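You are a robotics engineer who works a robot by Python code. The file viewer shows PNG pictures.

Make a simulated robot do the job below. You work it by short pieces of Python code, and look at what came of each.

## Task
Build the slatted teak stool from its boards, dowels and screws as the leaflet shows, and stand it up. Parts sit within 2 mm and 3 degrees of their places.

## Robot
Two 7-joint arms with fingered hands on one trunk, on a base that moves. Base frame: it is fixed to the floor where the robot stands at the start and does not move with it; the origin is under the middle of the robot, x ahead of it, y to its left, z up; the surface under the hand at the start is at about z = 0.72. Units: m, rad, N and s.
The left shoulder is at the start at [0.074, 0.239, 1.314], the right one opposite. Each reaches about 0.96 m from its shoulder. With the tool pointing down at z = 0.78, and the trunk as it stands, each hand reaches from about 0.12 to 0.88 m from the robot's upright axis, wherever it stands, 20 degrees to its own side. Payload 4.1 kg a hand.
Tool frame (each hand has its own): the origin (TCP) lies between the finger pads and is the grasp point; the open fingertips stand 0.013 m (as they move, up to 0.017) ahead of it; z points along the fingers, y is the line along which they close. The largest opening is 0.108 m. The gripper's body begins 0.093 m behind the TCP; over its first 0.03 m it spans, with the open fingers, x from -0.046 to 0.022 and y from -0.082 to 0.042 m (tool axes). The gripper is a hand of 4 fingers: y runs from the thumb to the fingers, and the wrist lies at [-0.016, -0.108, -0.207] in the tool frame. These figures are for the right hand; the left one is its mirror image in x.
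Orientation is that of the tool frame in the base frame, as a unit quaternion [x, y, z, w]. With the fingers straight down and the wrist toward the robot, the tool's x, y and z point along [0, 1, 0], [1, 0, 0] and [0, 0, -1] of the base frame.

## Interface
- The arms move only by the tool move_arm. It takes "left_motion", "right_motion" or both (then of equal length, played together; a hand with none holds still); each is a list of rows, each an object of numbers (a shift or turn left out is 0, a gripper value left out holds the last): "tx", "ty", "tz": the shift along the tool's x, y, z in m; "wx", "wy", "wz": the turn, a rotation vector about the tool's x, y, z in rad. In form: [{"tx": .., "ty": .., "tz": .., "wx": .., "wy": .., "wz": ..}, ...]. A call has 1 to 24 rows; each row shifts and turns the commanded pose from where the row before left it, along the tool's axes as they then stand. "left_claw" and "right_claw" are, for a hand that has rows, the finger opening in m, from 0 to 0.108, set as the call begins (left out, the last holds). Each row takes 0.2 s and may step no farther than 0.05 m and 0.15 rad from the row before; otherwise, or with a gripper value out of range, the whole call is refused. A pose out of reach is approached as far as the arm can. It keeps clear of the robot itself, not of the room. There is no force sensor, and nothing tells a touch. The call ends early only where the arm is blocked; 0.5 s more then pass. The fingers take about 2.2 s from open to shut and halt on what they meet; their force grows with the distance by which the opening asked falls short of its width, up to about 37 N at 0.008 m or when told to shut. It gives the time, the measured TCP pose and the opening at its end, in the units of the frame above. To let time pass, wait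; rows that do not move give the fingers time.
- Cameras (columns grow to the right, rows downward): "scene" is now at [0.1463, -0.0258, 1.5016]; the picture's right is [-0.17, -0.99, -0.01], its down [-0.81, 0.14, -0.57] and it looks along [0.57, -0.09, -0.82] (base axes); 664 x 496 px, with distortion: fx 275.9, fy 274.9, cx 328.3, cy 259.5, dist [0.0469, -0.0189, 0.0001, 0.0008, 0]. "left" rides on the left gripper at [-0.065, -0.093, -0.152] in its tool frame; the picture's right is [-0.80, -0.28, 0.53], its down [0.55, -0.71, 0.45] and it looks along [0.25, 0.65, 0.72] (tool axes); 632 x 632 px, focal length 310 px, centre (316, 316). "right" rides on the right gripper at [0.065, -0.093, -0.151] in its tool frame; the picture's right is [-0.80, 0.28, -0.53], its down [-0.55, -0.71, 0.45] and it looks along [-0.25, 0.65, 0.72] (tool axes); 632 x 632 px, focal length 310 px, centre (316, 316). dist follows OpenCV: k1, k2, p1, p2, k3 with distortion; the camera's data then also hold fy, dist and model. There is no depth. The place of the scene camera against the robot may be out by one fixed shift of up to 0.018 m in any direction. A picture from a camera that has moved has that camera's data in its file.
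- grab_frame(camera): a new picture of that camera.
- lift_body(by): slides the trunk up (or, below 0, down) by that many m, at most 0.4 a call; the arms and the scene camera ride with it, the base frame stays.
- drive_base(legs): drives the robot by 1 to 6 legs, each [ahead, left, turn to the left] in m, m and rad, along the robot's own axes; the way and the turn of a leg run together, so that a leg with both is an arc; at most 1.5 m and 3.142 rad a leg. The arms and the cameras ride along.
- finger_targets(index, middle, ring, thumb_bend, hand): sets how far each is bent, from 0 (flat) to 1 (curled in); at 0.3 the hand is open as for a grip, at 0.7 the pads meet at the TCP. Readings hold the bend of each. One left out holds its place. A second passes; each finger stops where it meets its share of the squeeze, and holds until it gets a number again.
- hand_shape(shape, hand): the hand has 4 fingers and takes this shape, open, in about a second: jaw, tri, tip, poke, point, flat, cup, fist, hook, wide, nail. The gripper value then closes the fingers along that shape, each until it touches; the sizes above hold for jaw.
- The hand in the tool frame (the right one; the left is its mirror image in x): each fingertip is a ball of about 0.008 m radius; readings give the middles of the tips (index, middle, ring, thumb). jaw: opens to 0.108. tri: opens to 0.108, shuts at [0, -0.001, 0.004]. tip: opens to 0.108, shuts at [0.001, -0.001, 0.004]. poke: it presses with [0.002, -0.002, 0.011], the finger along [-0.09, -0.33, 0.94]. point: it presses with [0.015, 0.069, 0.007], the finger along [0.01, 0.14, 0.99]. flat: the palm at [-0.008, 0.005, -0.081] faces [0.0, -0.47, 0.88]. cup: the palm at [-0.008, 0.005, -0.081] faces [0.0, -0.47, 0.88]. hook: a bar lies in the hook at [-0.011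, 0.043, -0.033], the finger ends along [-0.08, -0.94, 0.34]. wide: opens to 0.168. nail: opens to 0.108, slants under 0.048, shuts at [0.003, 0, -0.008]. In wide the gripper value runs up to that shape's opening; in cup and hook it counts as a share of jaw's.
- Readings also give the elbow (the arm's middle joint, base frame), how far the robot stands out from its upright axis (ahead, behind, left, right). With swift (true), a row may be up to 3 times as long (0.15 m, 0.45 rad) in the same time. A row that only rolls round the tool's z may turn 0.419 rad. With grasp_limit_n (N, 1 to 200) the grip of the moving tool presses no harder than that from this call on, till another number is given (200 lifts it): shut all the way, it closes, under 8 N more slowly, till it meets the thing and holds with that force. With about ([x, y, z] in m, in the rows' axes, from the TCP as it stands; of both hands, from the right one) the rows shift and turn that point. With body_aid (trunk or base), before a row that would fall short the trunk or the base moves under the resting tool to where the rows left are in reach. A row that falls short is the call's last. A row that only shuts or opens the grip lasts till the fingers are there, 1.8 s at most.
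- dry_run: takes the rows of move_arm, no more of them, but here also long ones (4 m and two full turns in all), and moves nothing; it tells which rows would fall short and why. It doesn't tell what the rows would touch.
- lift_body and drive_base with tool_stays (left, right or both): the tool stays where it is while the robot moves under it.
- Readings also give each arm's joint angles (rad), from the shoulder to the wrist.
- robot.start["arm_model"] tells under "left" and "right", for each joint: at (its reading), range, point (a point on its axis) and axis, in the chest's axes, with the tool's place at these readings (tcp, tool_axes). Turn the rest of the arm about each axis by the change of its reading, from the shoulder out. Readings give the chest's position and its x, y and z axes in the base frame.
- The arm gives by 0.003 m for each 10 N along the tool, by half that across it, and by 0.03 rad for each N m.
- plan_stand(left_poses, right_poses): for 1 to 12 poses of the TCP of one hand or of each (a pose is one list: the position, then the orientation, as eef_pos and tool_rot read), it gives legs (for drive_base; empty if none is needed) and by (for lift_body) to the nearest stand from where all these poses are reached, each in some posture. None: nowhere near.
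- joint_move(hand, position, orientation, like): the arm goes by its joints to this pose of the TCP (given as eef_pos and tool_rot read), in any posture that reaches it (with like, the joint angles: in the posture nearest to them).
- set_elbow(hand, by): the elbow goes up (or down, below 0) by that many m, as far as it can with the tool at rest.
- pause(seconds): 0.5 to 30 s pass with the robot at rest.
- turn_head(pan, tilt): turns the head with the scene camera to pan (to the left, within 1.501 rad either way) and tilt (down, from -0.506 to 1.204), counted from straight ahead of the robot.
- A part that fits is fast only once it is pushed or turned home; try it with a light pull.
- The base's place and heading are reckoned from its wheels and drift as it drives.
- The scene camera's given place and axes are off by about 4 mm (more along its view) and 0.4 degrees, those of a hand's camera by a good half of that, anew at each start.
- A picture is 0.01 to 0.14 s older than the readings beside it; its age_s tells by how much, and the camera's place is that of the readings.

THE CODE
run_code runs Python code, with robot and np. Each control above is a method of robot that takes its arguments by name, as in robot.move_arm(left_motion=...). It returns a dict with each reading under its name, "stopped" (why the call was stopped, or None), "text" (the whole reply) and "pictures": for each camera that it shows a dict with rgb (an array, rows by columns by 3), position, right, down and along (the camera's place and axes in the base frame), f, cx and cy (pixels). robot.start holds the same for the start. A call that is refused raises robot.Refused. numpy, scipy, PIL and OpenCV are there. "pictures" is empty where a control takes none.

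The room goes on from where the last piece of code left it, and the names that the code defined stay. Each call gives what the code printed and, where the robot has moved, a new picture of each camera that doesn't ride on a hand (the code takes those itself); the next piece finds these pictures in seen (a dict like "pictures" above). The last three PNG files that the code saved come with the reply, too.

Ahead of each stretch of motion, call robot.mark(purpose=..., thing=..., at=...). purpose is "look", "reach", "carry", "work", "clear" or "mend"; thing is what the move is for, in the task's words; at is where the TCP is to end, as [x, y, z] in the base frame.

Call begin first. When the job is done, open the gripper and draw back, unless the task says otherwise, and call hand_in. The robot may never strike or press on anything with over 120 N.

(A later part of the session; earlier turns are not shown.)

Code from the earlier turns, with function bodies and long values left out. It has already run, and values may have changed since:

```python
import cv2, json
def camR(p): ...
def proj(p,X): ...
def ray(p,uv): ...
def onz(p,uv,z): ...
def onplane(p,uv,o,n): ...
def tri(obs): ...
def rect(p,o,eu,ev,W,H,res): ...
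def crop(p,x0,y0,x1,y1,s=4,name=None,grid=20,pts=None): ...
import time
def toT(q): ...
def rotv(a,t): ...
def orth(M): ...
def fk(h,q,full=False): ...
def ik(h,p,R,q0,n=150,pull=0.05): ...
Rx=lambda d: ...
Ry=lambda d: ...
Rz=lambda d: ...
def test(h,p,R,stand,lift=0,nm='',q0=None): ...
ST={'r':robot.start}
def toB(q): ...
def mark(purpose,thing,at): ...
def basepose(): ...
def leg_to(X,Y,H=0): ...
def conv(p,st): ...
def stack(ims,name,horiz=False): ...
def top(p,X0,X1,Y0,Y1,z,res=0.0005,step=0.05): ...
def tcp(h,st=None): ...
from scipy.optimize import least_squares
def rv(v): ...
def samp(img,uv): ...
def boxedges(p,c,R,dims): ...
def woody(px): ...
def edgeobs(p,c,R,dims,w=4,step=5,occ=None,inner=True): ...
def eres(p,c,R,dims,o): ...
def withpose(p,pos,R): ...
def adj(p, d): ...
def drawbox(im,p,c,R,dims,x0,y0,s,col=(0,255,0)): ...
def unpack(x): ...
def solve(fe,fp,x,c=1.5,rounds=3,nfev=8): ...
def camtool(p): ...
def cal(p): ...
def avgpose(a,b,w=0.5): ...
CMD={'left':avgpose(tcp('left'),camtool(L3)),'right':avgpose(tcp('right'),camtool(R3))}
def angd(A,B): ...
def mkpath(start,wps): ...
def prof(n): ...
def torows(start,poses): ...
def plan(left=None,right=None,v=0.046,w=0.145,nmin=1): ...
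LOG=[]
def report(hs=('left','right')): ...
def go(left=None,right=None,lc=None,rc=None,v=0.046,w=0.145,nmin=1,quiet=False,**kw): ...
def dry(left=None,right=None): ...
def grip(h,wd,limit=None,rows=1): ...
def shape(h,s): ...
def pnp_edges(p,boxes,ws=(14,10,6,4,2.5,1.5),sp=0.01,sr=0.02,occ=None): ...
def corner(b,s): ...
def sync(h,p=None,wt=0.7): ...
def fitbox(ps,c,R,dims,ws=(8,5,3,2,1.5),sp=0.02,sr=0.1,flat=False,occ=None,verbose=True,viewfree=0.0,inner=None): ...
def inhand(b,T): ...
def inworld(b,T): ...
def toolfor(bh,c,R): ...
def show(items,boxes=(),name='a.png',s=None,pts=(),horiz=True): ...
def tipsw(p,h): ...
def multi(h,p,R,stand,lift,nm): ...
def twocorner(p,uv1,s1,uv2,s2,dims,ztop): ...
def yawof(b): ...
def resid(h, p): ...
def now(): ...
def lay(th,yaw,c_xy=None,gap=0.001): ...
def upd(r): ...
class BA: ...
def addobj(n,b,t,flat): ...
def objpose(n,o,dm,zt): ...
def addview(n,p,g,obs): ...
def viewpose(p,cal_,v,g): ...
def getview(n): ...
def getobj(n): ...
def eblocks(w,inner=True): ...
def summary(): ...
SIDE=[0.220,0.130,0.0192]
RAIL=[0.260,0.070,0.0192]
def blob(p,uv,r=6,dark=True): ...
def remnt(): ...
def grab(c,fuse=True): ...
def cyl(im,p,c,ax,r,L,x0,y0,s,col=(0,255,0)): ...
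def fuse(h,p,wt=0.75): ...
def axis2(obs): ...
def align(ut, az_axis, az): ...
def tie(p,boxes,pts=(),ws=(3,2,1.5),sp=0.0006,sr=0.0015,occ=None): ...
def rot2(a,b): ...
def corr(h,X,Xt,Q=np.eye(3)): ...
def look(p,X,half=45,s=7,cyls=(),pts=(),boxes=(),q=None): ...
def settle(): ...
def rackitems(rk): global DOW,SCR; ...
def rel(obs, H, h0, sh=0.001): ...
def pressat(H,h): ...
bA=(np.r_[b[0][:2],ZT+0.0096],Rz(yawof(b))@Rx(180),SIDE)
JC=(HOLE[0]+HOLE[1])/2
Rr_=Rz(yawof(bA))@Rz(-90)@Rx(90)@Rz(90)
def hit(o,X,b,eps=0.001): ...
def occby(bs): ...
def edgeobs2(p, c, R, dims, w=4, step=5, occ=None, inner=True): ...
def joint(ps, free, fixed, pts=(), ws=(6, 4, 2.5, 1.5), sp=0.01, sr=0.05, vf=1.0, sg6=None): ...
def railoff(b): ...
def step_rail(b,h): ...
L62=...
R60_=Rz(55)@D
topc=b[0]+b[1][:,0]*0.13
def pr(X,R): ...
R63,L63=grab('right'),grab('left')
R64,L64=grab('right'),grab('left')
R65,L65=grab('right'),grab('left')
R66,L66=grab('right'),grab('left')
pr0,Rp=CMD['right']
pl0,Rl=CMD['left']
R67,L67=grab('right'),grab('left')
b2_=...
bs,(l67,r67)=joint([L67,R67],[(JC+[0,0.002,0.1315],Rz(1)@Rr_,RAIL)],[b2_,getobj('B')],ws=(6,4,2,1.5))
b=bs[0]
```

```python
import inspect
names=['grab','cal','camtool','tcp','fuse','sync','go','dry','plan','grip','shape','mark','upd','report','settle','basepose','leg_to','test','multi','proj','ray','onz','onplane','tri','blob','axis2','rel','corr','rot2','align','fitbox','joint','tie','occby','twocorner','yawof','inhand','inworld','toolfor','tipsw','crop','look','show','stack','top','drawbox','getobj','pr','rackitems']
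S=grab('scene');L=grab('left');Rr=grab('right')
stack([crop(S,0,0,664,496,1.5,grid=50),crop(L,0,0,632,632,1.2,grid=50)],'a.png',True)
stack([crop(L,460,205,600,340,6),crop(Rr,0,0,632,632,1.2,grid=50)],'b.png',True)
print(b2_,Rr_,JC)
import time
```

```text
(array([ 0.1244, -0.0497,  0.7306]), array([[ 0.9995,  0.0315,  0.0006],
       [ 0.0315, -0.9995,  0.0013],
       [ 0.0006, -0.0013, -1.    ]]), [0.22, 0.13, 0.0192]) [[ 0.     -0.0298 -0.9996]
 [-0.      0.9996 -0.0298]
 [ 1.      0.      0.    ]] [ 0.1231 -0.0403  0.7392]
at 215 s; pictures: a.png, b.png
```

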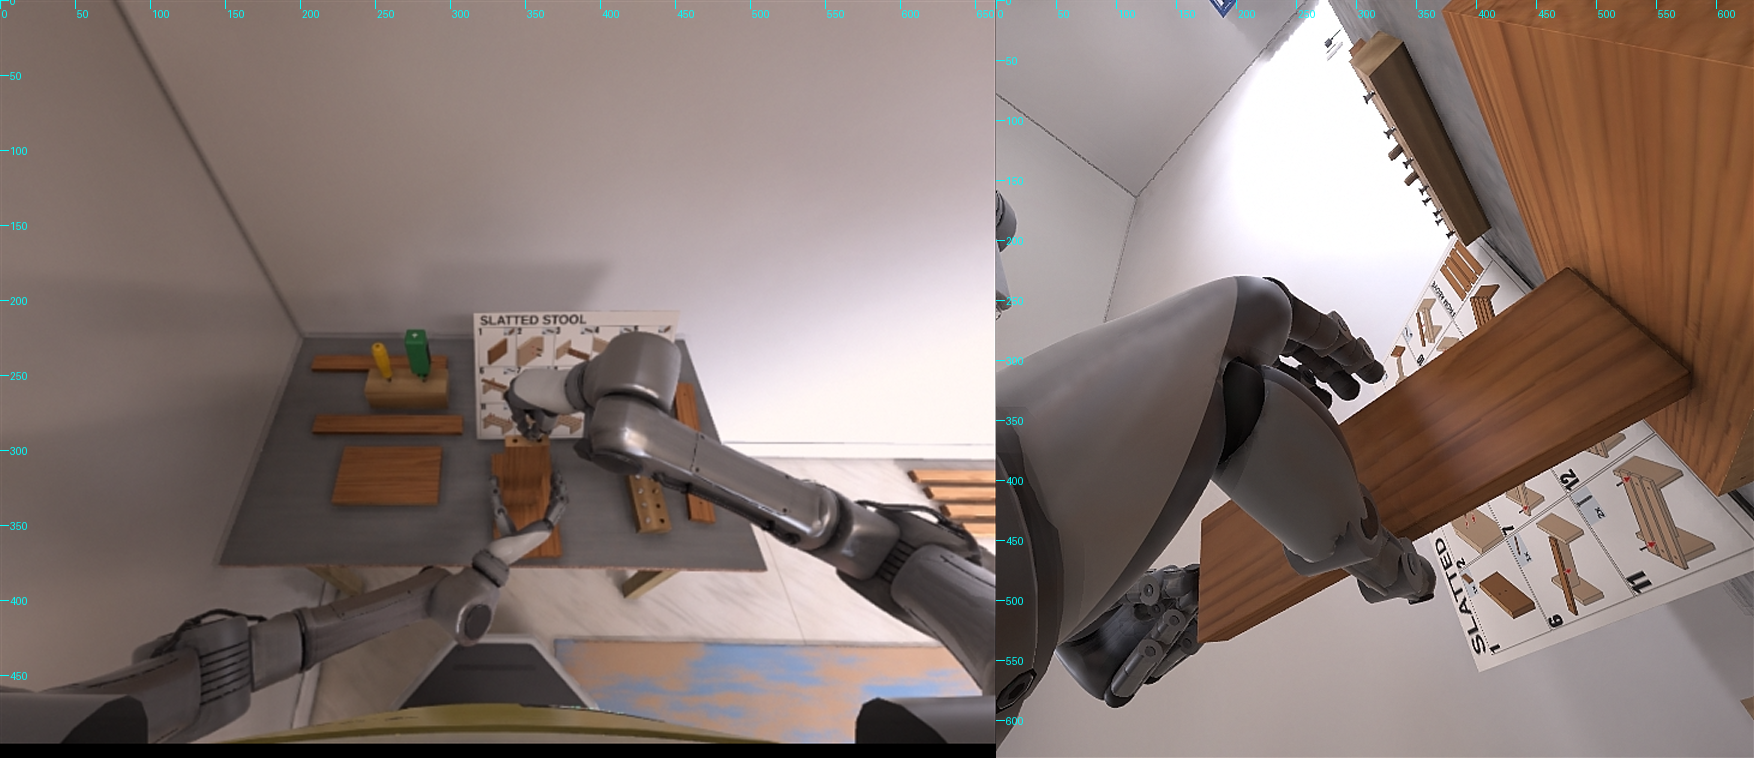

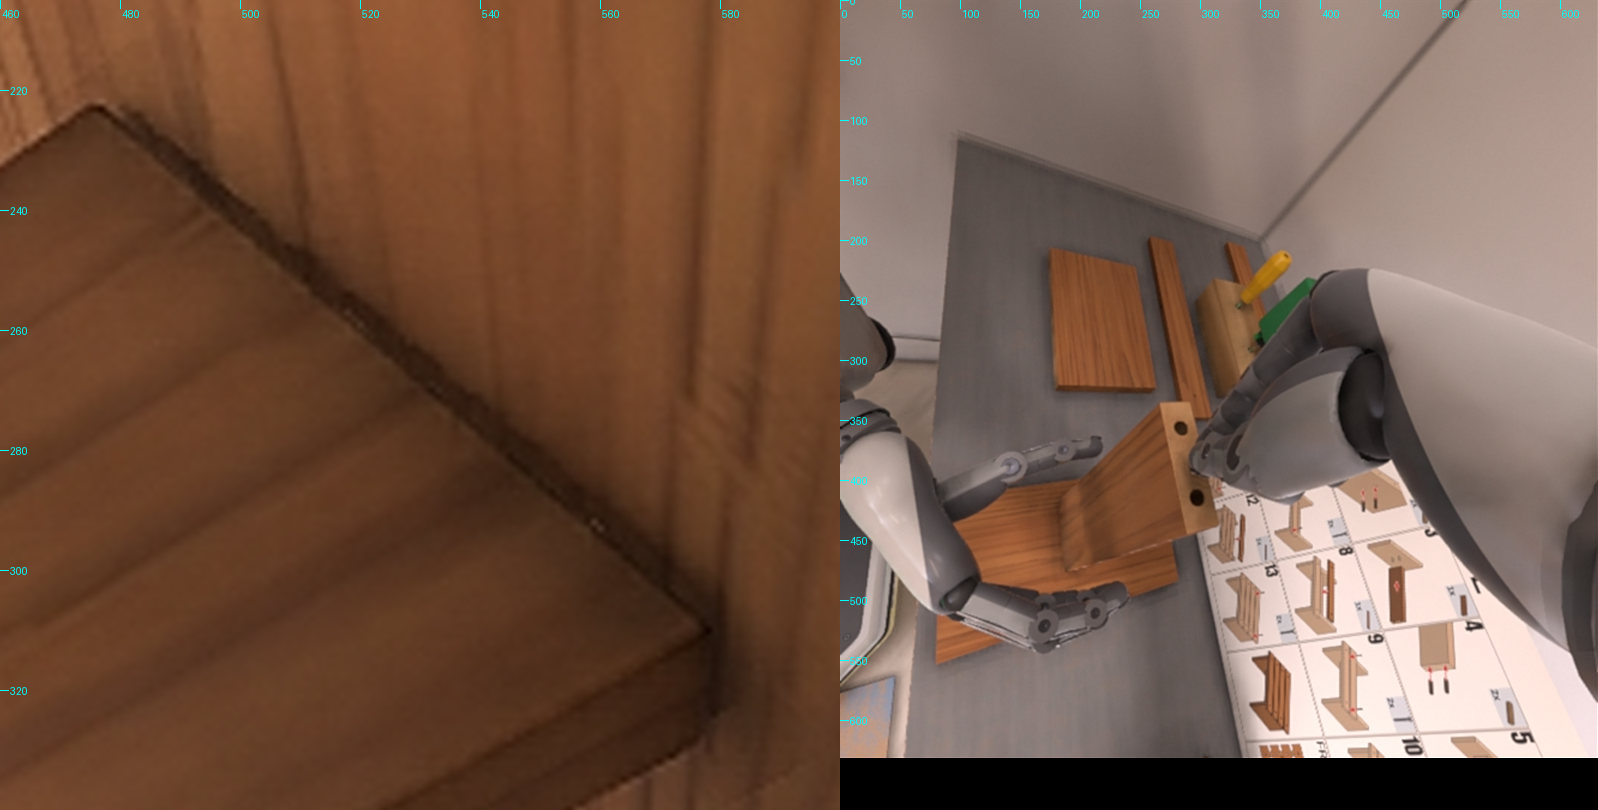

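```python
L0=L
ztop=1.001
Pl=np.array([0.1244,-0.021,ztop]);Pr=np.array([0.1256,-0.061,ztop])
mark('work','rail: press home over the left dowel',pr(Pl,R60_)[0])
go(right=[pr(Pl+[0,0,0.004],R60_)],nmin=3)
go(right=[pr(Pl+[0,0,-0.020],R60_)],nmin=7)
settle();L1=grab('left');R1=grab('right')
stack([crop(L0,480,220,600,330,6),crop(L1,480,220,600,330,6),crop(R1,230,300,370,460,4)],'a.png',True)
print(ST['r']['right_fingertips'],ST['r']['right_bend'])
```

```text
rows 3 t 217.5
right tcp [ 0.128  -0.0191  1.0197] off(mm) [1.5 0.9 1.2] rot(mrad) [-0.  2. -4.] grip 0.0 q [ 0.42  0.56 -0.92  2.27  0.51 -1.34  0.34]
rows 7 t 219.7
right tcp [ 0.128  -0.0192  1.0138] off(mm) [ 1.4  0.9 19.3] rot(mrad) [11. -6. -2.] grip 0.0 q [ 0.41  0.56 -0.92  2.25  0.5  -1.3   0.33]
[[0.0019, 0.0042, 0.0048], [-0.0097, -0.004, -0.0596], [-0.027, -0.0049, -0.0684], [0.002, -0.004, 0.0029]] [0.69, 0.99, 1.0, 0.7]
at 220 s; pictures: scene, a.png
```

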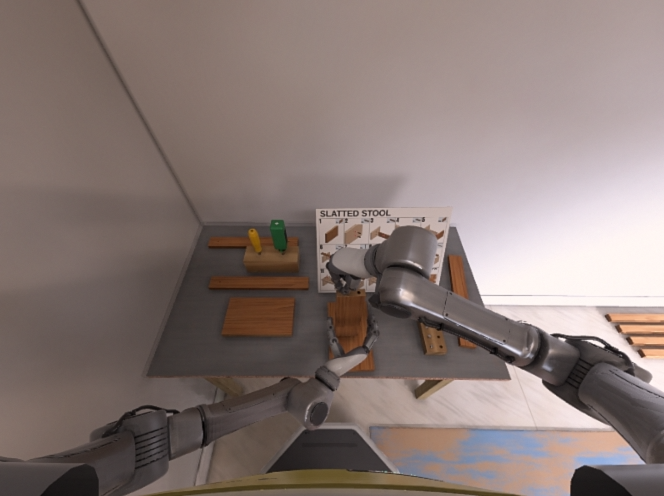

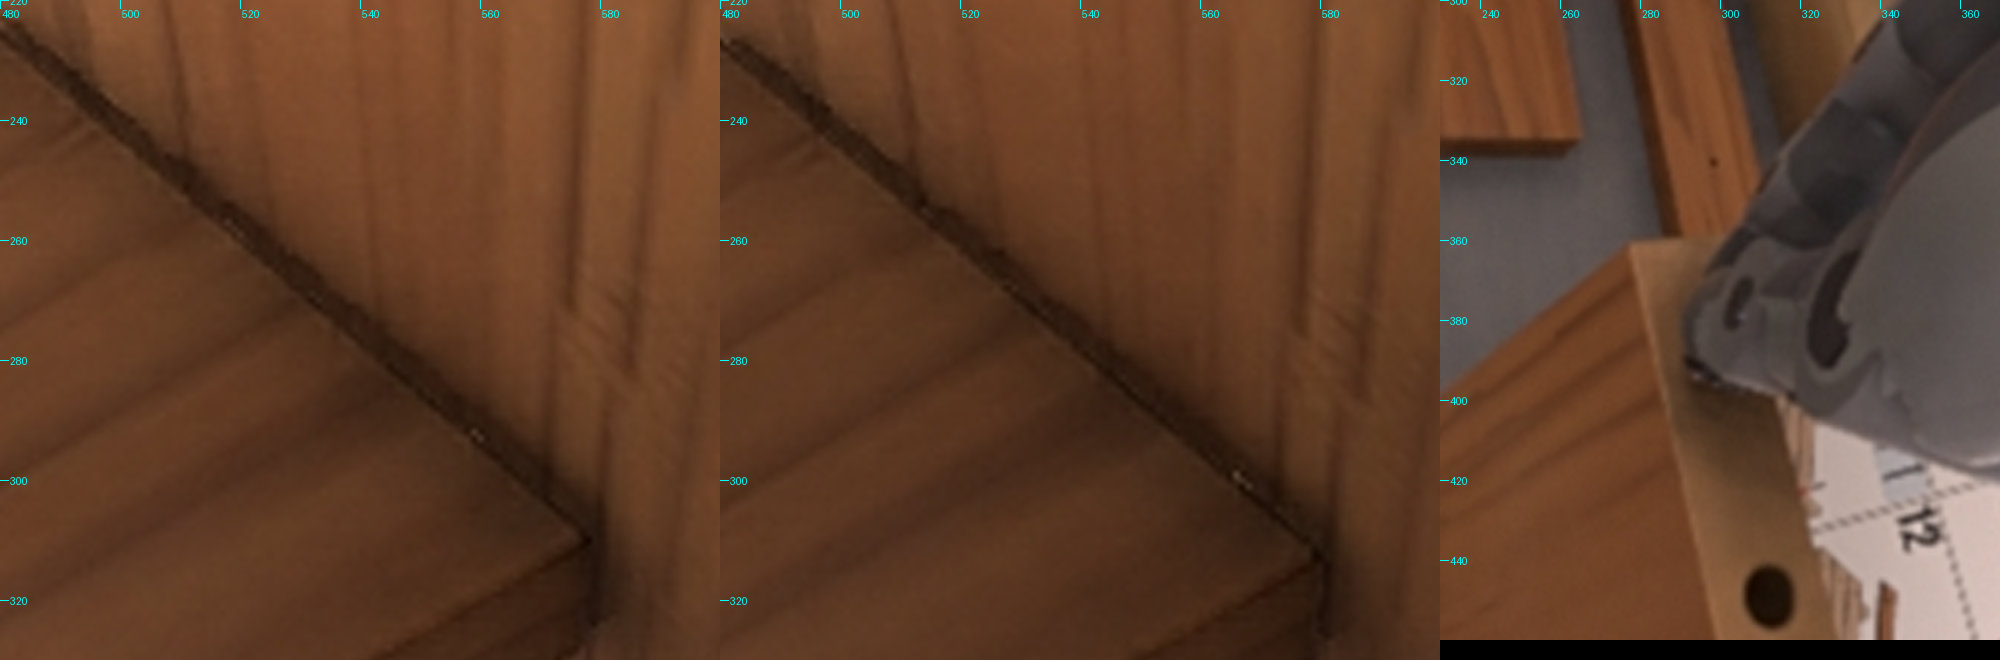

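```python
go(right=[pr(Pl+[0,0,-0.0275],R60_)],nmin=5)
settle();L2=grab('left');R2=grab('right')
print(tcp('right')[0],camtool(R2)[0],camtool(R1)[0])
stack([crop(L0,460,205,600,340,6),crop(L2,460,205,600,340,6)],'a.png',True)
stack([crop(L2,330,120,470,260,6),crop(L2,500,340,632,440,6)],'b.png',True)
print(ST['r']['right_fingertips'],ST['r']['right_bend'])
```

```text
rows 5 t 221.2
right tcp [ 0.1279 -0.0182  1.0128] off(mm) [ 1.3  1.9 25.8] rot(mrad) [ 15. -11.  -4.] grip 0.0 q [ 0.41  0.56 -0.92  2.25  0.5  -1.3   0.32]
[ 0.1279 -0.0182  1.0128] [ 0.1279 -0.0183  1.013 ] [ 0.1282 -0.0191  1.0135]
[[0.0019, 0.0042, 0.0048], [-0.0097, -0.004, -0.0596], [-0.0267, -0.0055, -0.0689], [0.002, -0.004, 0.0029]] [0.69, 0.99, 1.0, 0.7]
at 221 s; pictures: scene, a.png, b.png
```

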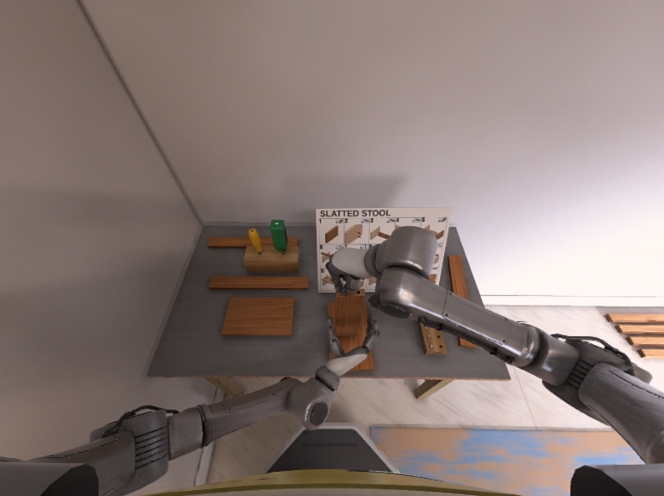

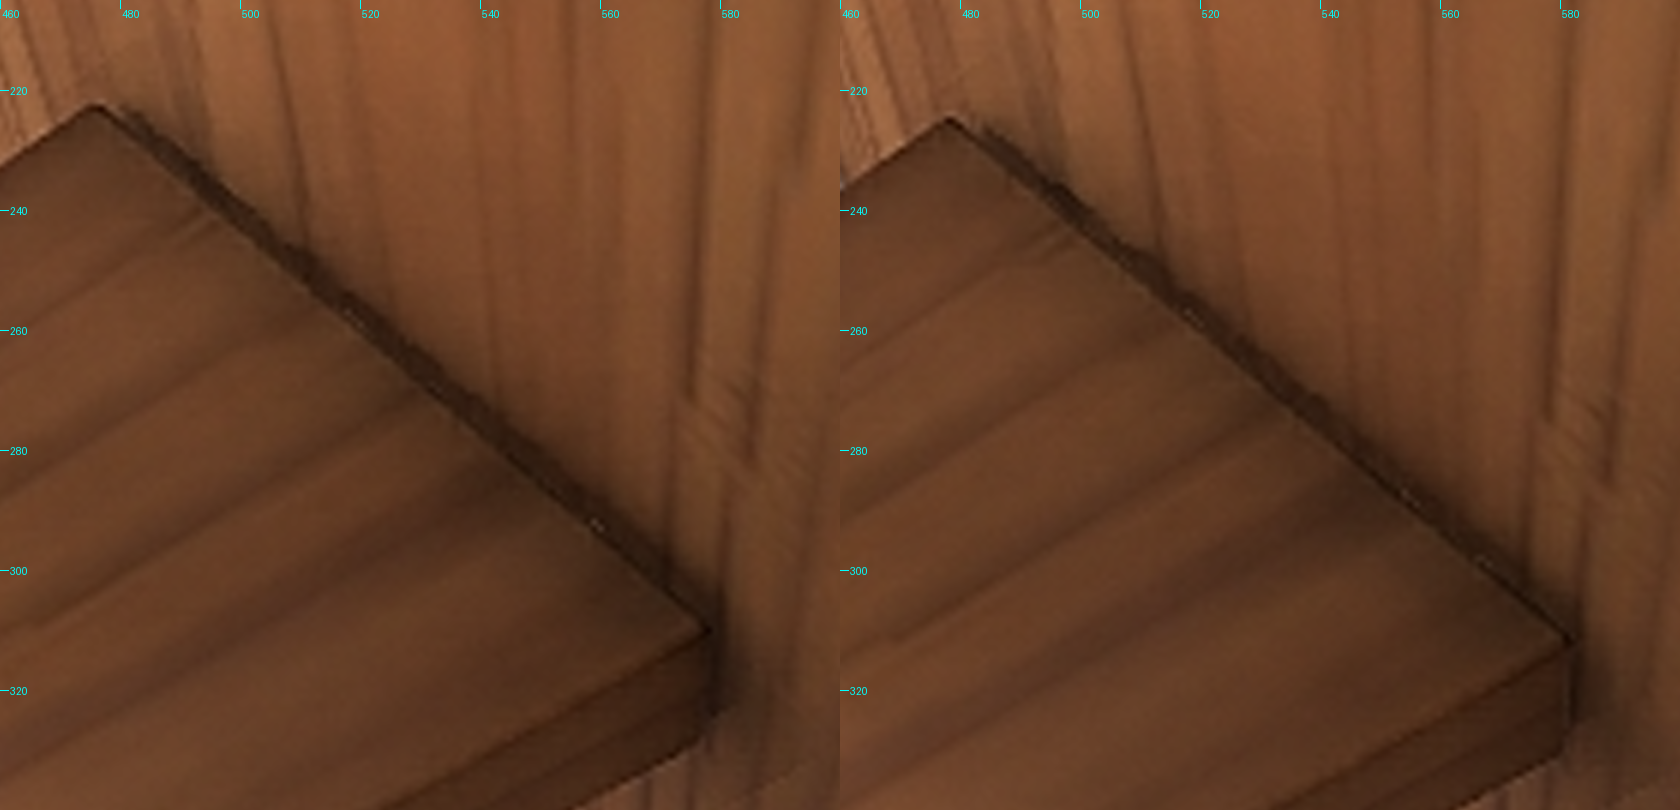

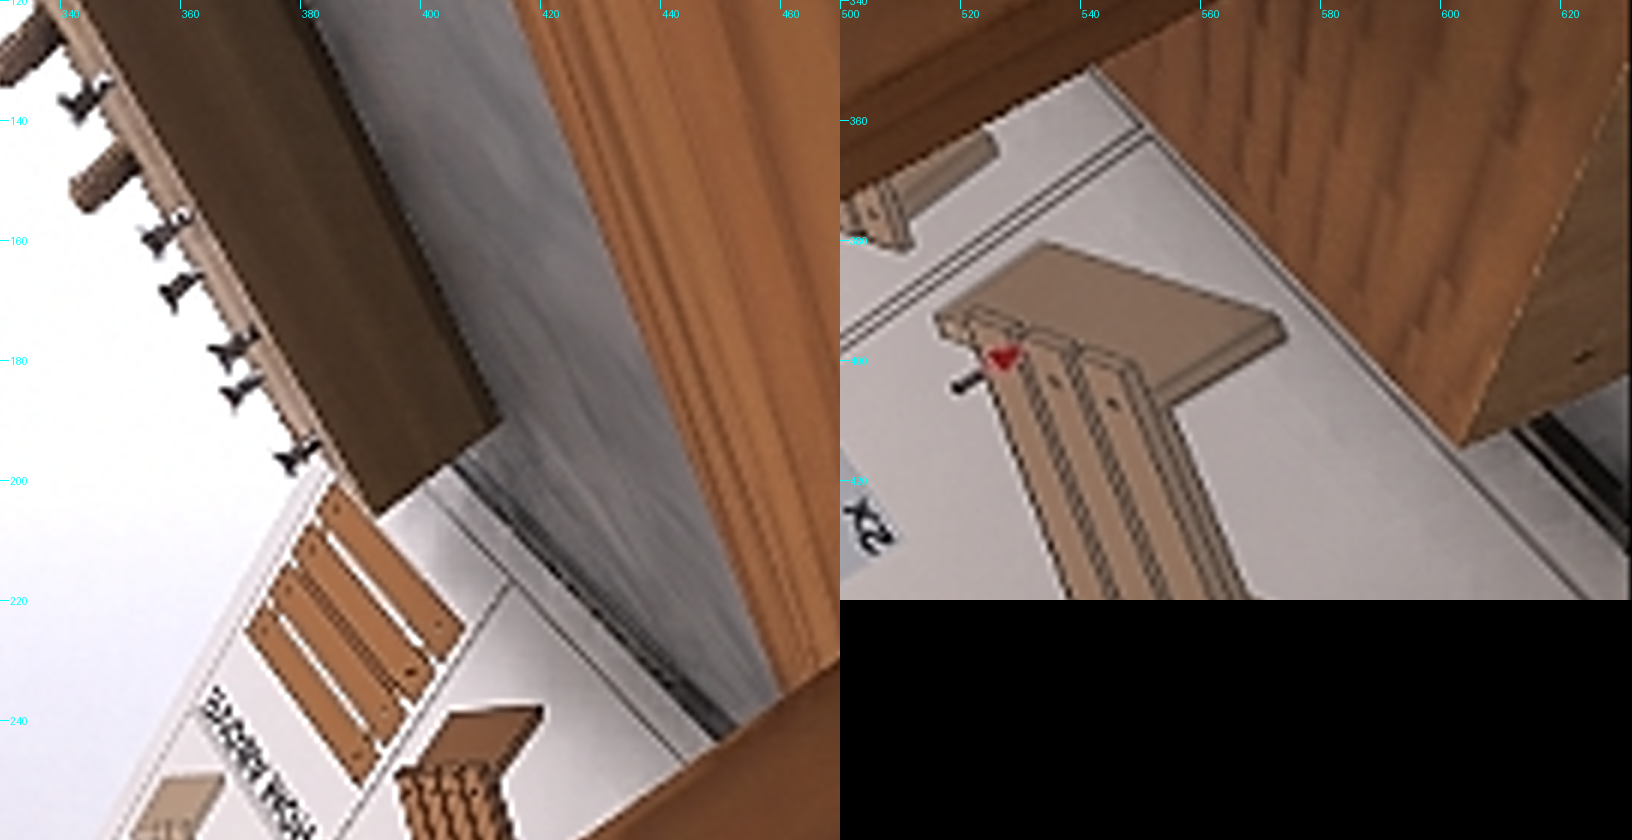

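```python
mark('work','rail: press home over the right dowel',pr(Pr,R60_)[0])
go(right=[pr(Pl+[0,0,0.005],R60_)],nmin=4)
go(right=[pr(Pr+[-0.001,0,0.005],R60_)],nmin=3)
go(right=[pr(Pr+[-0.001,0,-0.0275],R60_)],nmin=8)
settle();L3=grab('left');R3=grab('right')
print(tcp('right')[0],camtool(R3)[0])
stack([crop(L0,460,205,600,340,6),crop(L3,460,205,600,340,6)],'a.png',True)
print(ST['r']['right_fingertips'],ST['r']['right_bend'])
```

```text
rows 4 t 222.5
right tcp [ 0.1262 -0.0213  1.0215] off(mm) [-0.3 -1.2  2. ] rot(mrad) [ 1.  4. -2.] grip 0.0 q [ 0.42  0.56 -0.92  2.28  0.51 -1.34  0.34]
rows 3 t 224.1
right tcp [ 0.1274 -0.0601  1.0199] off(mm) [ 0.7 -0.1  0.4] rot(mrad) [ 2.  2. -2.] grip 0.0 q [ 0.38  0.66 -0.86  2.31  0.57 -1.29  0.3 ]
NOTE: stopped in row 8 (right hand): the arm was blocked; the commanded pose is now the measured one
t: 226.8
left_eef_pos: [0.7626, 0.0415, 0.8586]
left_tool_rot: [0.613, -0.327, 0.63, 0.346]
left_grip_width: 0.0949
left_shape: jaw
left_bend: [0.35, 0.35, 0.35, 0.35]
left_fingertips: [[-0.0086, 0.0559, 0.0038], [0.0108, 0.0549, 0.005], [0.0282, 0.0551, -0.0003], [0.0071, -0.0551, 0.002]]
left_joint angles: [0.175, 0.284, -1.239, 1.164, -2.105, -0.794, 0.979]
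left_elbow: [0.9189, 0.4929, 1.0435]
right_eef_pos: [0.7572, 0.0201, 1.0134]
right_tool_rot: [0.726, 0.687, 0.005, 0.003]
right_grip_width: 0.0
right_shape: tip
right_bend: [0.69, 0.99, 1.0, 0.7]
right_fingertips: [[0.0019, 0.0037, 0.005
right tcp [ 0.1328 -0.0592  1.0134] off(mm) [0. 0. 0.] rot(mrad) [0. 0. 0.] grip 0.0 q [ 0.37  0.66 -0.86  2.29  0.56 -1.26  0.29]
[ 0.1328 -0.0592  1.0134] [ 0.1324 -0.0588  1.0139]
[[0.0019, 0.0037, 0.0055], [-0.0097, -0.0032, -0.0606], [-0.027, -0.0064, -0.0687], [0.002, -0.004, 0.0029]] [0.69, 0.99, 1.0, 0.7]
at 227 s; pictures: scene, a.png
```

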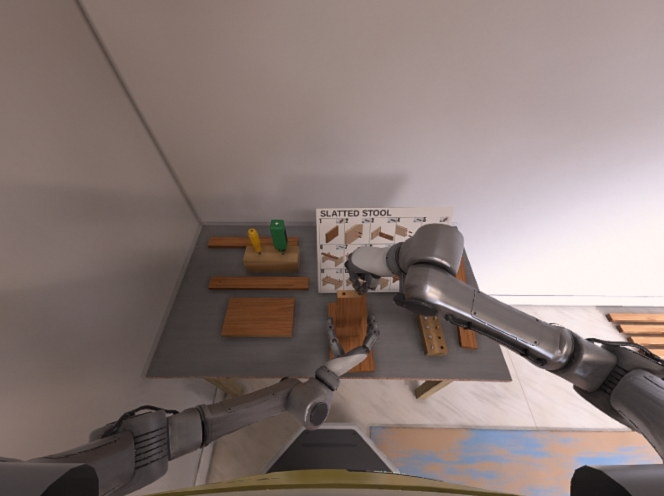

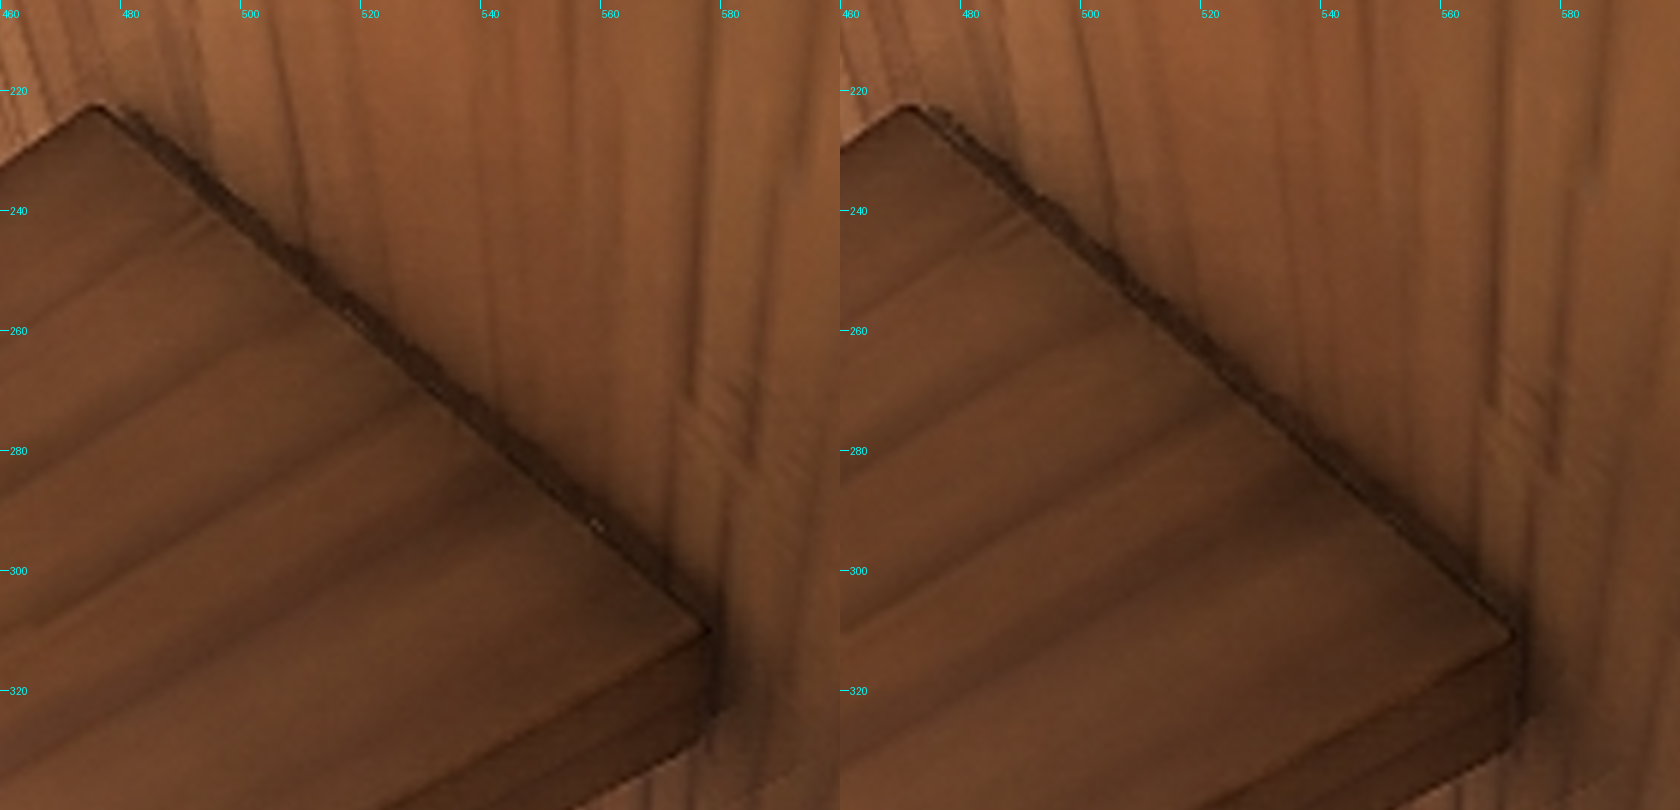

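```python
def gray(p): return p['rgb'].astype(np.float32).mean(2)
def ecc(p0,p1,poly,init=(0,0),mode=cv2.MOTION_HOMOGRAPHY):
    g0,g1=gray(p0),gray(p1)
    hp=lambda g:cv2.GaussianBlur(g,(0,0),0.8)-cv2.GaussianBlur(g,(0,0),5)
    g0,g1=hp(g0),hp(g1)
    m=np.zeros(g0.shape,np.uint8);cv2.fillPoly(m,[np.array(poly,np.int32)],1)
    vv,uu=np.nonzero(m);c=np.array([uu.mean(),vv.mean()]);a=g0[vv,uu]
    from scipy.ndimage import map_coordinates
    def W(x,P):
        Q=(P-c)/100;w=1+0.01*(x[6]*Q[:,0]+x[7]*Q[:,1])
        return c+(P-c+np.stack([x[0]+x[2]*Q[:,0]+x[3]*Q[:,1],x[1]+x[4]*Q[:,0]+x[5]*Q[:,1]],1))/w[:,None]
    P=np.stack([uu,vv],1).astype(float)
    f=lambda x:np.r_[map_coordinates(g1,W(x,P)[:,::-1].T,order=1)-a,x[2:]*3]
    s=least_squares(f,np.r_[init,np.zeros(6)],diff_step=None,loss='soft_l1',f_scale=2,x_scale=1,jac='3-point')
    return (lambda P:W(s.x,np.atleast_2d(np.array(P,float)))),np.std(s.fun),np.std(a)
pA=[(470,120),(620,120),(620,330),(590,330),(585,295),(485,212),(465,205)]
pR=[(476,228),(570,308),(480,355),(400,290)]
pts=[(476,222),(527,266),(578,310)]
for nm,LL,ini in(('L1',L1,(2,3)),('L2',L2,(3,2.5)),('L3',L3,(-5,0))):
    WA,ea,sa=ecc(L0,LL,pA,ini);WR,er,sr=ecc(L0,LL,pR,ini)
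    print(nm,np.round([ea,sa,er,sr],2),'A',np.round(WA(pts)-pts,2).tolist(),'rail-A',np.round(WR(pts)-WA(pts),2).tolist())
q=cal(L0);print(proj(q,JC+[-0.0096,0,0]),proj(q,JC+[-0.0096,0,-0.001])-proj(q,JC+[-0.0096,0,0]),q['position'])
print(tcp('left'),camtool(L0)[0],camtool(L3)[0])
```

```text
L1 [0.66 3.06 0.63 2.28] A [[0.79, 0.94], [1.29, 1.89], [1.6, 2.67]] rail-A [[0.46, 1.36], [0.21, 0.85], [0.19, 0.54]]
L2 [0.62 3.06 0.62 2.28] A [[2.14, 1.45], [2.5, 1.87], [2.77, 2.22]] rail-A [[-0.23, 1.19], [0.13, 0.62], [0.69, 0.22]]
L3 [0.53 3.06 0.58 2.28] A [[-4.81, 0.02], [-5.27, 0.42], [-5.62, 0.94]] rail-A [[-0.24, 0.33], [0.02, 0.18], [0.23, -0.04]]
[524.2321 248.6299] [ 2.0733 -1.315 ] [-0.0336  0.0458  0.7917]
(array([ 0.1175, -0.0433,  0.8586]), array([[-0.0342,  0.023 ,  0.9991],
       [ 0.0114, -0.9997,  0.0234],
       [ 0.9993,  0.0122,  0.0339]])) [ 0.1176 -0.0437  0.8611] [ 0.1185 -0.0425  0.8589]
at 227 s; pictures: none, as the robot has not moved
```

```python
allp=[]
def scan(n,v,dep=0):
    if isinstance(v,dict) and 'rgb' in v and 'cam' in v: allp.append((v.get('st',{}).get('t',-1),n,v['cam'],v))
    elif dep<2 and isinstance(v,(list,tuple)) and len(v)<400:
        for i,x in enumerate(v): scan(f'{n}[{i}]',x,dep+1)
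    elif dep<2 and isinstance(v,dict) and len(v)<400:
        for k,x in v.items(): scan(f'{n}[{k!r}]',x,dep+1)
for n,v in list(globals().items()):
    if n not in('allp',): scan(n,v)
allp.sort(key=lambda a:a[0])
print([(t,n,c) for t,n,c,v in allp if t>170])
for h,c,m in LOG[-22:]: print(h,np.round(c[0],4),np.round((m[0]-c[0])*1e3,1))
```

```text
[(172.1, 'L59', 'left'), (181.2, 'ALLP[68]', 'right'), (181.2, 'ALLP[69]', 'left'), (181.2, 'R60', 'right'), (181.2, 'L60', 'left'), (181.2, 'l60', 'left'), (181.2, 'r60', 'right'), (188.2, 'ALLP[70]', 'right'), (188.2, 'ALLP[71]', 'left'), (188.2, 'R61', 'right'), (188.2, 'L61', 'left'), (188.2, 'l61', 'left'), (188.2, 'r61', 'right'), (191.8, 'R62', 'right'), (191.8, 'L62', 'left'), (191.8, 'l62', 'left'), (191.8, 'r62', 'right'), (198.2, 'R63', 'right'), (198.2, 'L63', 'left'), (204.9, 'p', 'left'), (204.9, 'R64', 'right'), (204.9, 'L64', 'left'), (204.9, 'S64', 'scene'), (204.9, 'L64b', 'left'), (206.4, 'R65', 'right'), (206.4, 'L65', 'left'), (208.2, 'R66', 'right'), (208.2, 'L66', 'left'), (210.5, 'S', 'scene'), (210.5, 'L', 'left'), (210.5, 'Rr', 'right'), (210.5, 'q', 'left'), (210.5, 'L0', 'left'), (210.5, 'R67', 'right'), (210.5, 'L67', 'left'), (210.5, 'l67', 'left'), (210.5, 'r67', 'right'), (219.7, 'L1', 'left'), (219.7, 'R1', 'right'), (221.2, 'L2', 'left'), (221.2, 'R2', 'right'), (226.8, 'L3', 'left'), (226.8, 'R3', 'right'), (226.8, 'LL', 'left')]
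left [0.0536 0.2313 0.7778] [0.5 0.  1.2]
right [ 0.17 -0.19  0.87] [-0.7 -1.1 -0.8]
left [0.0549 0.2315 0.7378] [ 2.  -0.4  0.1]
left [0.0589 0.2315 0.7678] [-0.8  1.  -1. ]
left [ 0.1147 -0.0437  0.89  ] [-0.2 -0.8  0.3]
left [ 0.1164 -0.0423  0.8838] [-0.7 -0.4  1.5]
left [ 0.1169 -0.0434  0.8718] [ 0.2 -0.2  4.4]
right [ 0.1267 -0.0398  1.0399] [ 1.1 -0.6 -0.6]
right [ 0.1262 -0.0418  1.0279] [ 0.6 -0.8  1.6]
left [ 0.1169 -0.0434  0.8598] [ 0.3 -0.2  7.2]
right [ 0.1262 -0.0418  1.0059] [-0.6  0.5 14.4]
left [ 0.1169 -0.0434  0.8528] [0.  1.1 8.6]
right [ 0.1262 -0.0418  0.9949] [ 0.2  0.5 19.7]
right [ 0.1262 -0.0418  0.9914] [-0.2  1.6 22.6]
right [ 0.1262 -0.0418  0.9879] [ 0.7  0.1 24.9]
left [ 0.1169 -0.0434  0.8603] [ 0.  -1.9  1.1]
right [ 0.1262 -0.0418  1.0239] [ 0.6 -0.5 -0.3]
right [ 0.1265 -0.02    1.0185] [1.5 0.9 1.2]
right [ 0.1265 -0.02    0.9945] [ 1.4  0.9 19.3]
right [ 0.1265 -0.02    0.987 ] [ 1.3  1.9 25.8]
right [ 0.1265 -0.02    1.0195] [-0.3 -1.2  2. ]
right [ 0.1267 -0.06    1.0195] [ 0.7 -0.1  0.4]
at 227 s; pictures: none, as the robot has not moved
```

```python
ims=[crop(p,460,205,600,340,4.5) for p in (L62,L63,L64)];ims2=[crop(p,460,205,600,340,4.5) for p in (L65,L66,L67)]
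stack(ims,'a.png',True);stack(ims2,'b.png',True)
```

```text
at 227 s; pictures: a.png, b.png
```

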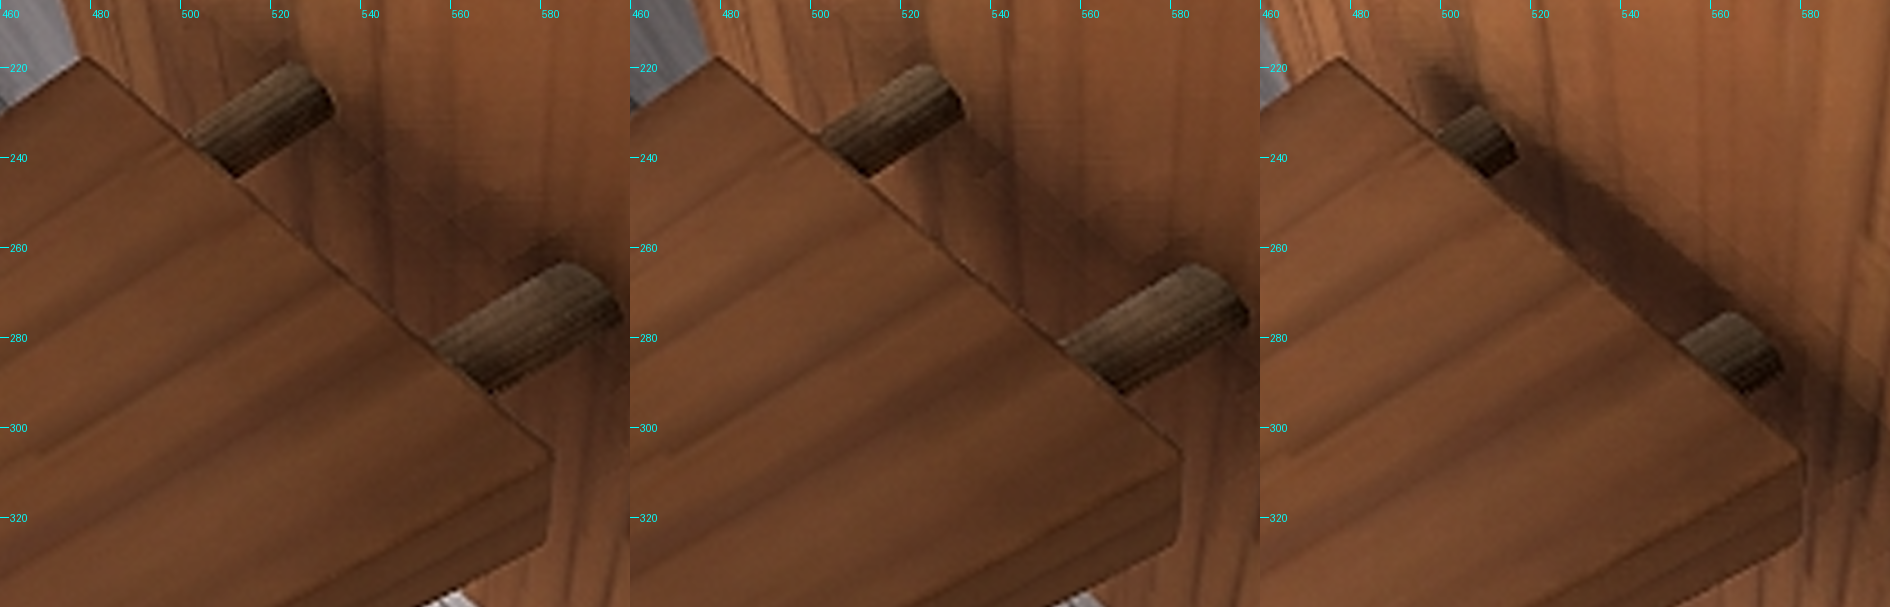

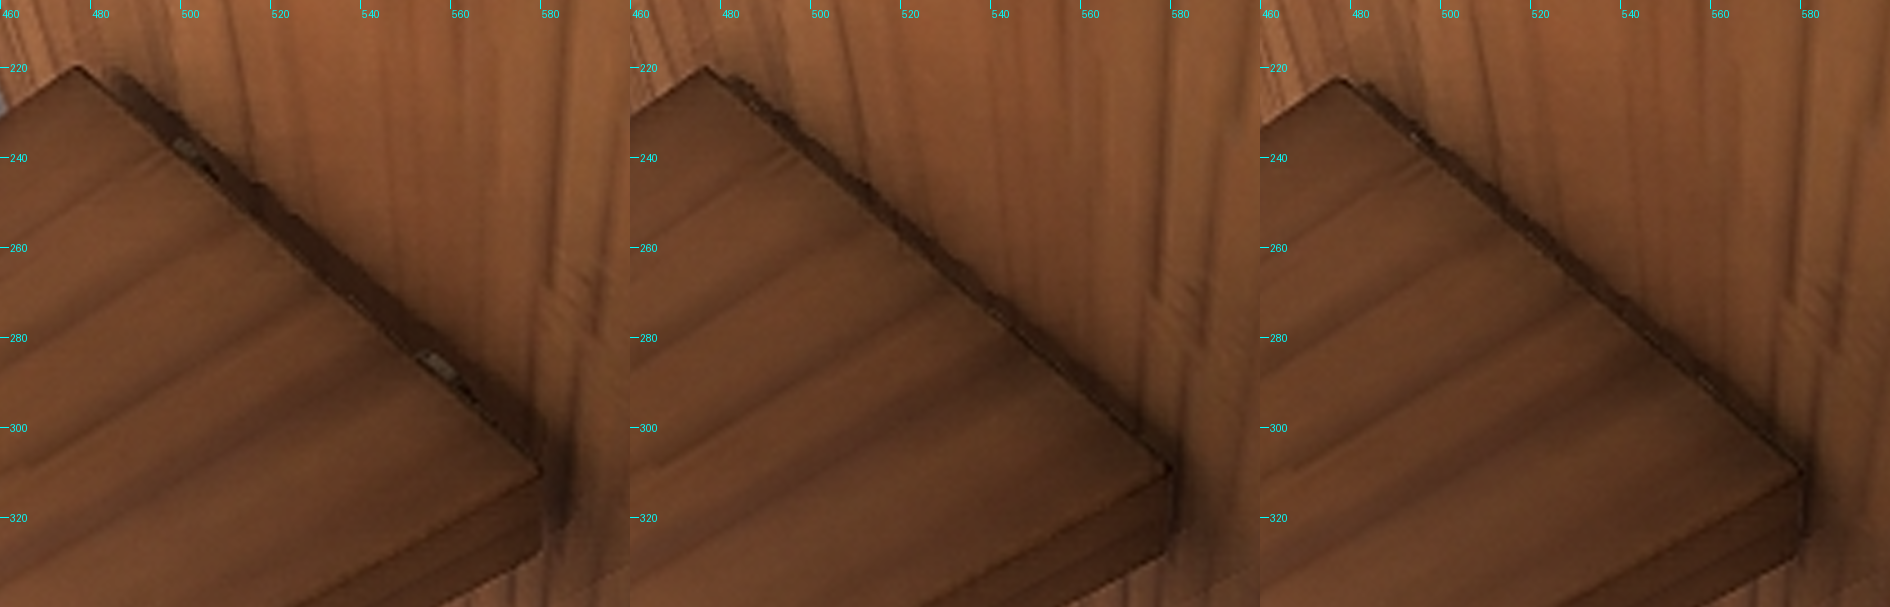

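```python
for i,(h,c,m) in enumerate(LOG):
    if h=='right' and (m[0]-c[0])[2]>0.002: print(i,np.round(c[0],4),np.round(m[0][2],4),np.round((m[0]-c[0])*1e3,1))
from scipy.ndimage import map_coordinates
def edgeline(p,a,b,w=4,sign=None):
    g=cv2.GaussianBlur(gray(p),(0,0),0.5);a=np.array(a,float);b=np.array(b,float);d=(b-a)/np.linalg.norm(b-a);n=np.array([d[1],-d[0]])
    ts=np.linspace(0,1,60);ss=np.arange(-w,w+.01,0.1)
    P=a+(b-a)*ts[:,None,None]+n*ss[None,:,None];v=map_coordinates(g,[P[...,1],P[...,0]],order=3)
    return ss,v,n
import matplotlib; matplotlib.use('Agg')
```

```text
14 [ 0.0637 -0.046   0.7284] 0.7309 [ 1.4 -1.5  2.5]
21 [ 0.1765 -0.0596  0.7365] 0.7395 [-0.5  0.7  3. ]
24 [ 0.1783 -0.0603  0.7343] 0.7387 [0.9 1.2 4.4]
36 [ 0.0865 -0.3241  0.7616] 0.7648 [0.5 0.  3.2]
44 [ 0.1104 -0.3223  0.7658] 0.7681 [-0.6  0.9  2.3]
47 [ 0.1241 -0.0596  0.7747] 0.778 [-1.2  0.6  3.3]
49 [ 0.1265 -0.0606  0.7637] 0.7662 [0.1 1.5 2.5]
50 [ 0.1265 -0.0606  0.7507] 0.7562 [-0.3  1.8  5.5]
53 [ 0.1268 -0.0576  0.7597] 0.7696 [3.  0.7 9.9]
55 [ 0.1243 -0.0217  0.7607] 0.7667 [1.5 0.8 6. ]
66 [ 0.1262 -0.0418  1.0059] 1.0203 [-0.6  0.5 14.4]
68 [ 0.1262 -0.0418  0.9949] 1.0146 [ 0.2  0.5 19.7]
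69 [ 0.1262 -0.0418  0.9914] 1.014 [-0.2  1.6 22.6]
70 [ 0.1262 -0.0418  0.9879] 1.0128 [ 0.7  0.1 24.9]
74 [ 0.1265 -0.02    0.9945] 1.0138 [ 1.4  0.9 19.3]
75 [ 0.1265 -0.02    0.987 ] 1.0128 [ 1.3  1.9 25.8]
76 [ 0.1265 -0.02    1.0195] 1.0215 [-0.3 -1.2  2. ]
Traceback (most recent call last):
  File "code99", line 9, in <module>
    import matplotlib; matplotlib.use('Agg')
    ^^^^^^^^^^^^^^^^^
ModuleNotFoundError: No module named 'matplotlib'
at 227 s; pictures: none, as the robot has not moved
```

```python
S3=grab('scene')
sync('left',L3,1.0)
rail=(JC+np.array([0.0015,-0.0005,0.131]),Rr_,RAIL)
A_=(np.r_[b2_[0][:2],0.7296],b2_[1],SIDE)
print(RAIL,SIDE)
(rail,),vs=joint([L3,R3],[rail],[A_],ws=(6,4,2.5,1.5))
print(rail, rail[0]+rail[1]@[0.13,0,0])
stack([look(R3,rail[0]+rail[1]@[0.13,0,0],70,6,boxes=[rail],q=vs[1]),look(L3,JC,100,4.2,boxes=[rail,A_],q=vs[0])],'a.png',True)
print(tipsw(R3,'right'))
```

```text
[0.26, 0.07, 0.0192] [0.22, 0.13, 0.0192]
joint shift [0.2 1.5 0.6] turn [-0.13 -0.1   0.44] sd [0.11 0.15 0.1 ] [0.04 0.06 0.1 ] [(0, 0, 242, 0.16), (0, 1, 99, 0.1), (1, 0, 102, 0.35), (1, 1, 59, 0.23)] []
(array([ 0.1249, -0.0393,  0.8708]), array([[-0.0017, -0.0376, -0.9993],
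       [ 0.0022,  0.9993, -0.0376],
       [ 1.    , -0.0023, -0.0017]]), [0.26, 0.07, 0.0192]) [ 0.1247 -0.039   1.0008]
[array([ 0.133 , -0.0546,  1.0084]), array([ 0.1383, -0.0676,  1.0744]), array([ 0.1506, -0.0803,  1.0824]), array([ 0.1285, -0.0609,  1.0109])]
at 227 s; pictures: a.png
```

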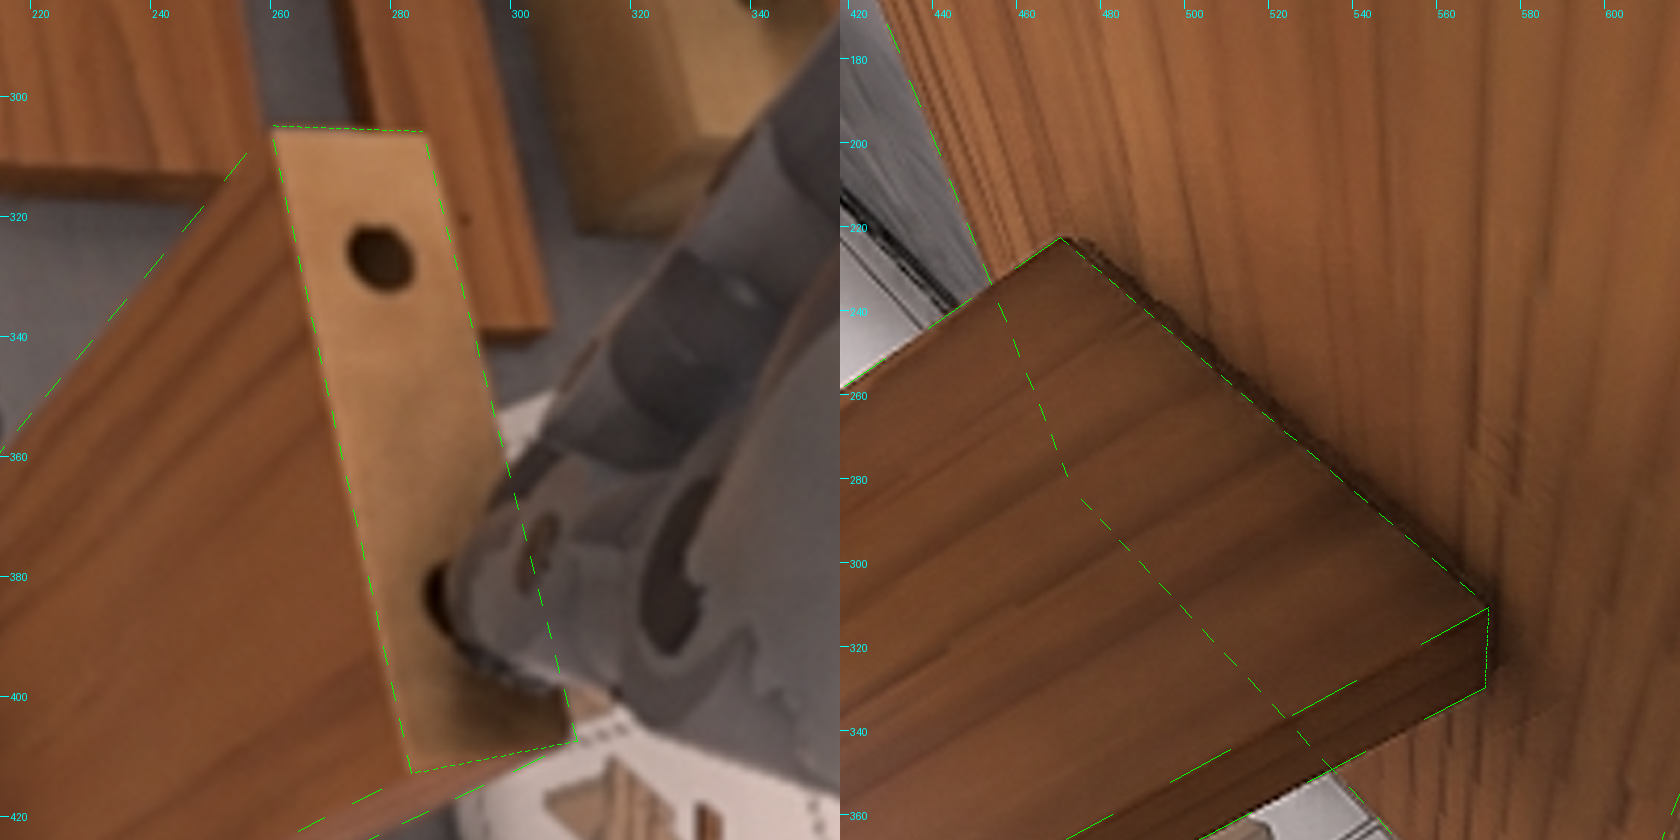

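```python
RL_=CMD['left'][1].copy(); pl0=np.array([0.1180,-0.0415,0.860]); pr0=np.array([0.1232,-0.0435,1.0140])
mark('work','rail: press home with both hands',pr0)
go(left=[(pl0,RL_)],right=[(CMD['right'][0]+[0,0,0.005],R60_),(pr0+[0,0,0.005],R60_)],lc=0.05,nmin=5,grasp_limit_n=200)
time.sleep(0.6)
go(left=[(pl0+[0,0,-0.005],RL_)],right=[(pr0+[0,0,-0.019],R60_)],nmin=6)
settle();L4=grab('left');R4=grab('right')
print(ST['r']['left_fingertips'])
stack([crop(L0,460,205,600,340,6),crop(L4,460,205,600,340,6)],'a.png',True)
crop(R4,230,300,370,460,4,'b.png')
```

```text
rows 5 t 228.3
left tcp [ 0.1167 -0.0425  0.8606] off(mm) [-1.3 -1.   0.6] rot(mrad) [-1. -3. -0.] grip 0.0558 q [ 0.17  0.29 -1.24  1.17 -2.1  -0.79  0.98]
right tcp [ 0.1194 -0.0423  1.0177] off(mm) [-3.8  1.2 -1.3] rot(mrad) [-1. -4. -4.] grip 0.0 q [ 0.38  0.62 -0.9   2.31  0.52 -1.31  0.33]
rows 6 t 231.1
left tcp [ 0.1151 -0.0433  0.8598] off(mm) [-2.9 -1.8  4.8] rot(mrad) [-4. -7.  1.] grip 0.056 q [ 0.18  0.28 -1.24  1.15 -2.11 -0.8   1.  ]
right tcp [ 0.1211 -0.0421  1.0134] off(mm) [-2.1  1.4 18.4] rot(mrad) [  9. -14.   1.] grip 0.0 q [ 0.37  0.61 -0.9   2.29  0.51 -1.28  0.31]
[[-0.0077, 0.0373, 0.004], [0.0102, 0.0386, 0.0038], [0.028, 0.0392, 0.0], [0.0039, -0.0417, 0.0028]]
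at 231 s; pictures: scene, a.png, b.png
```

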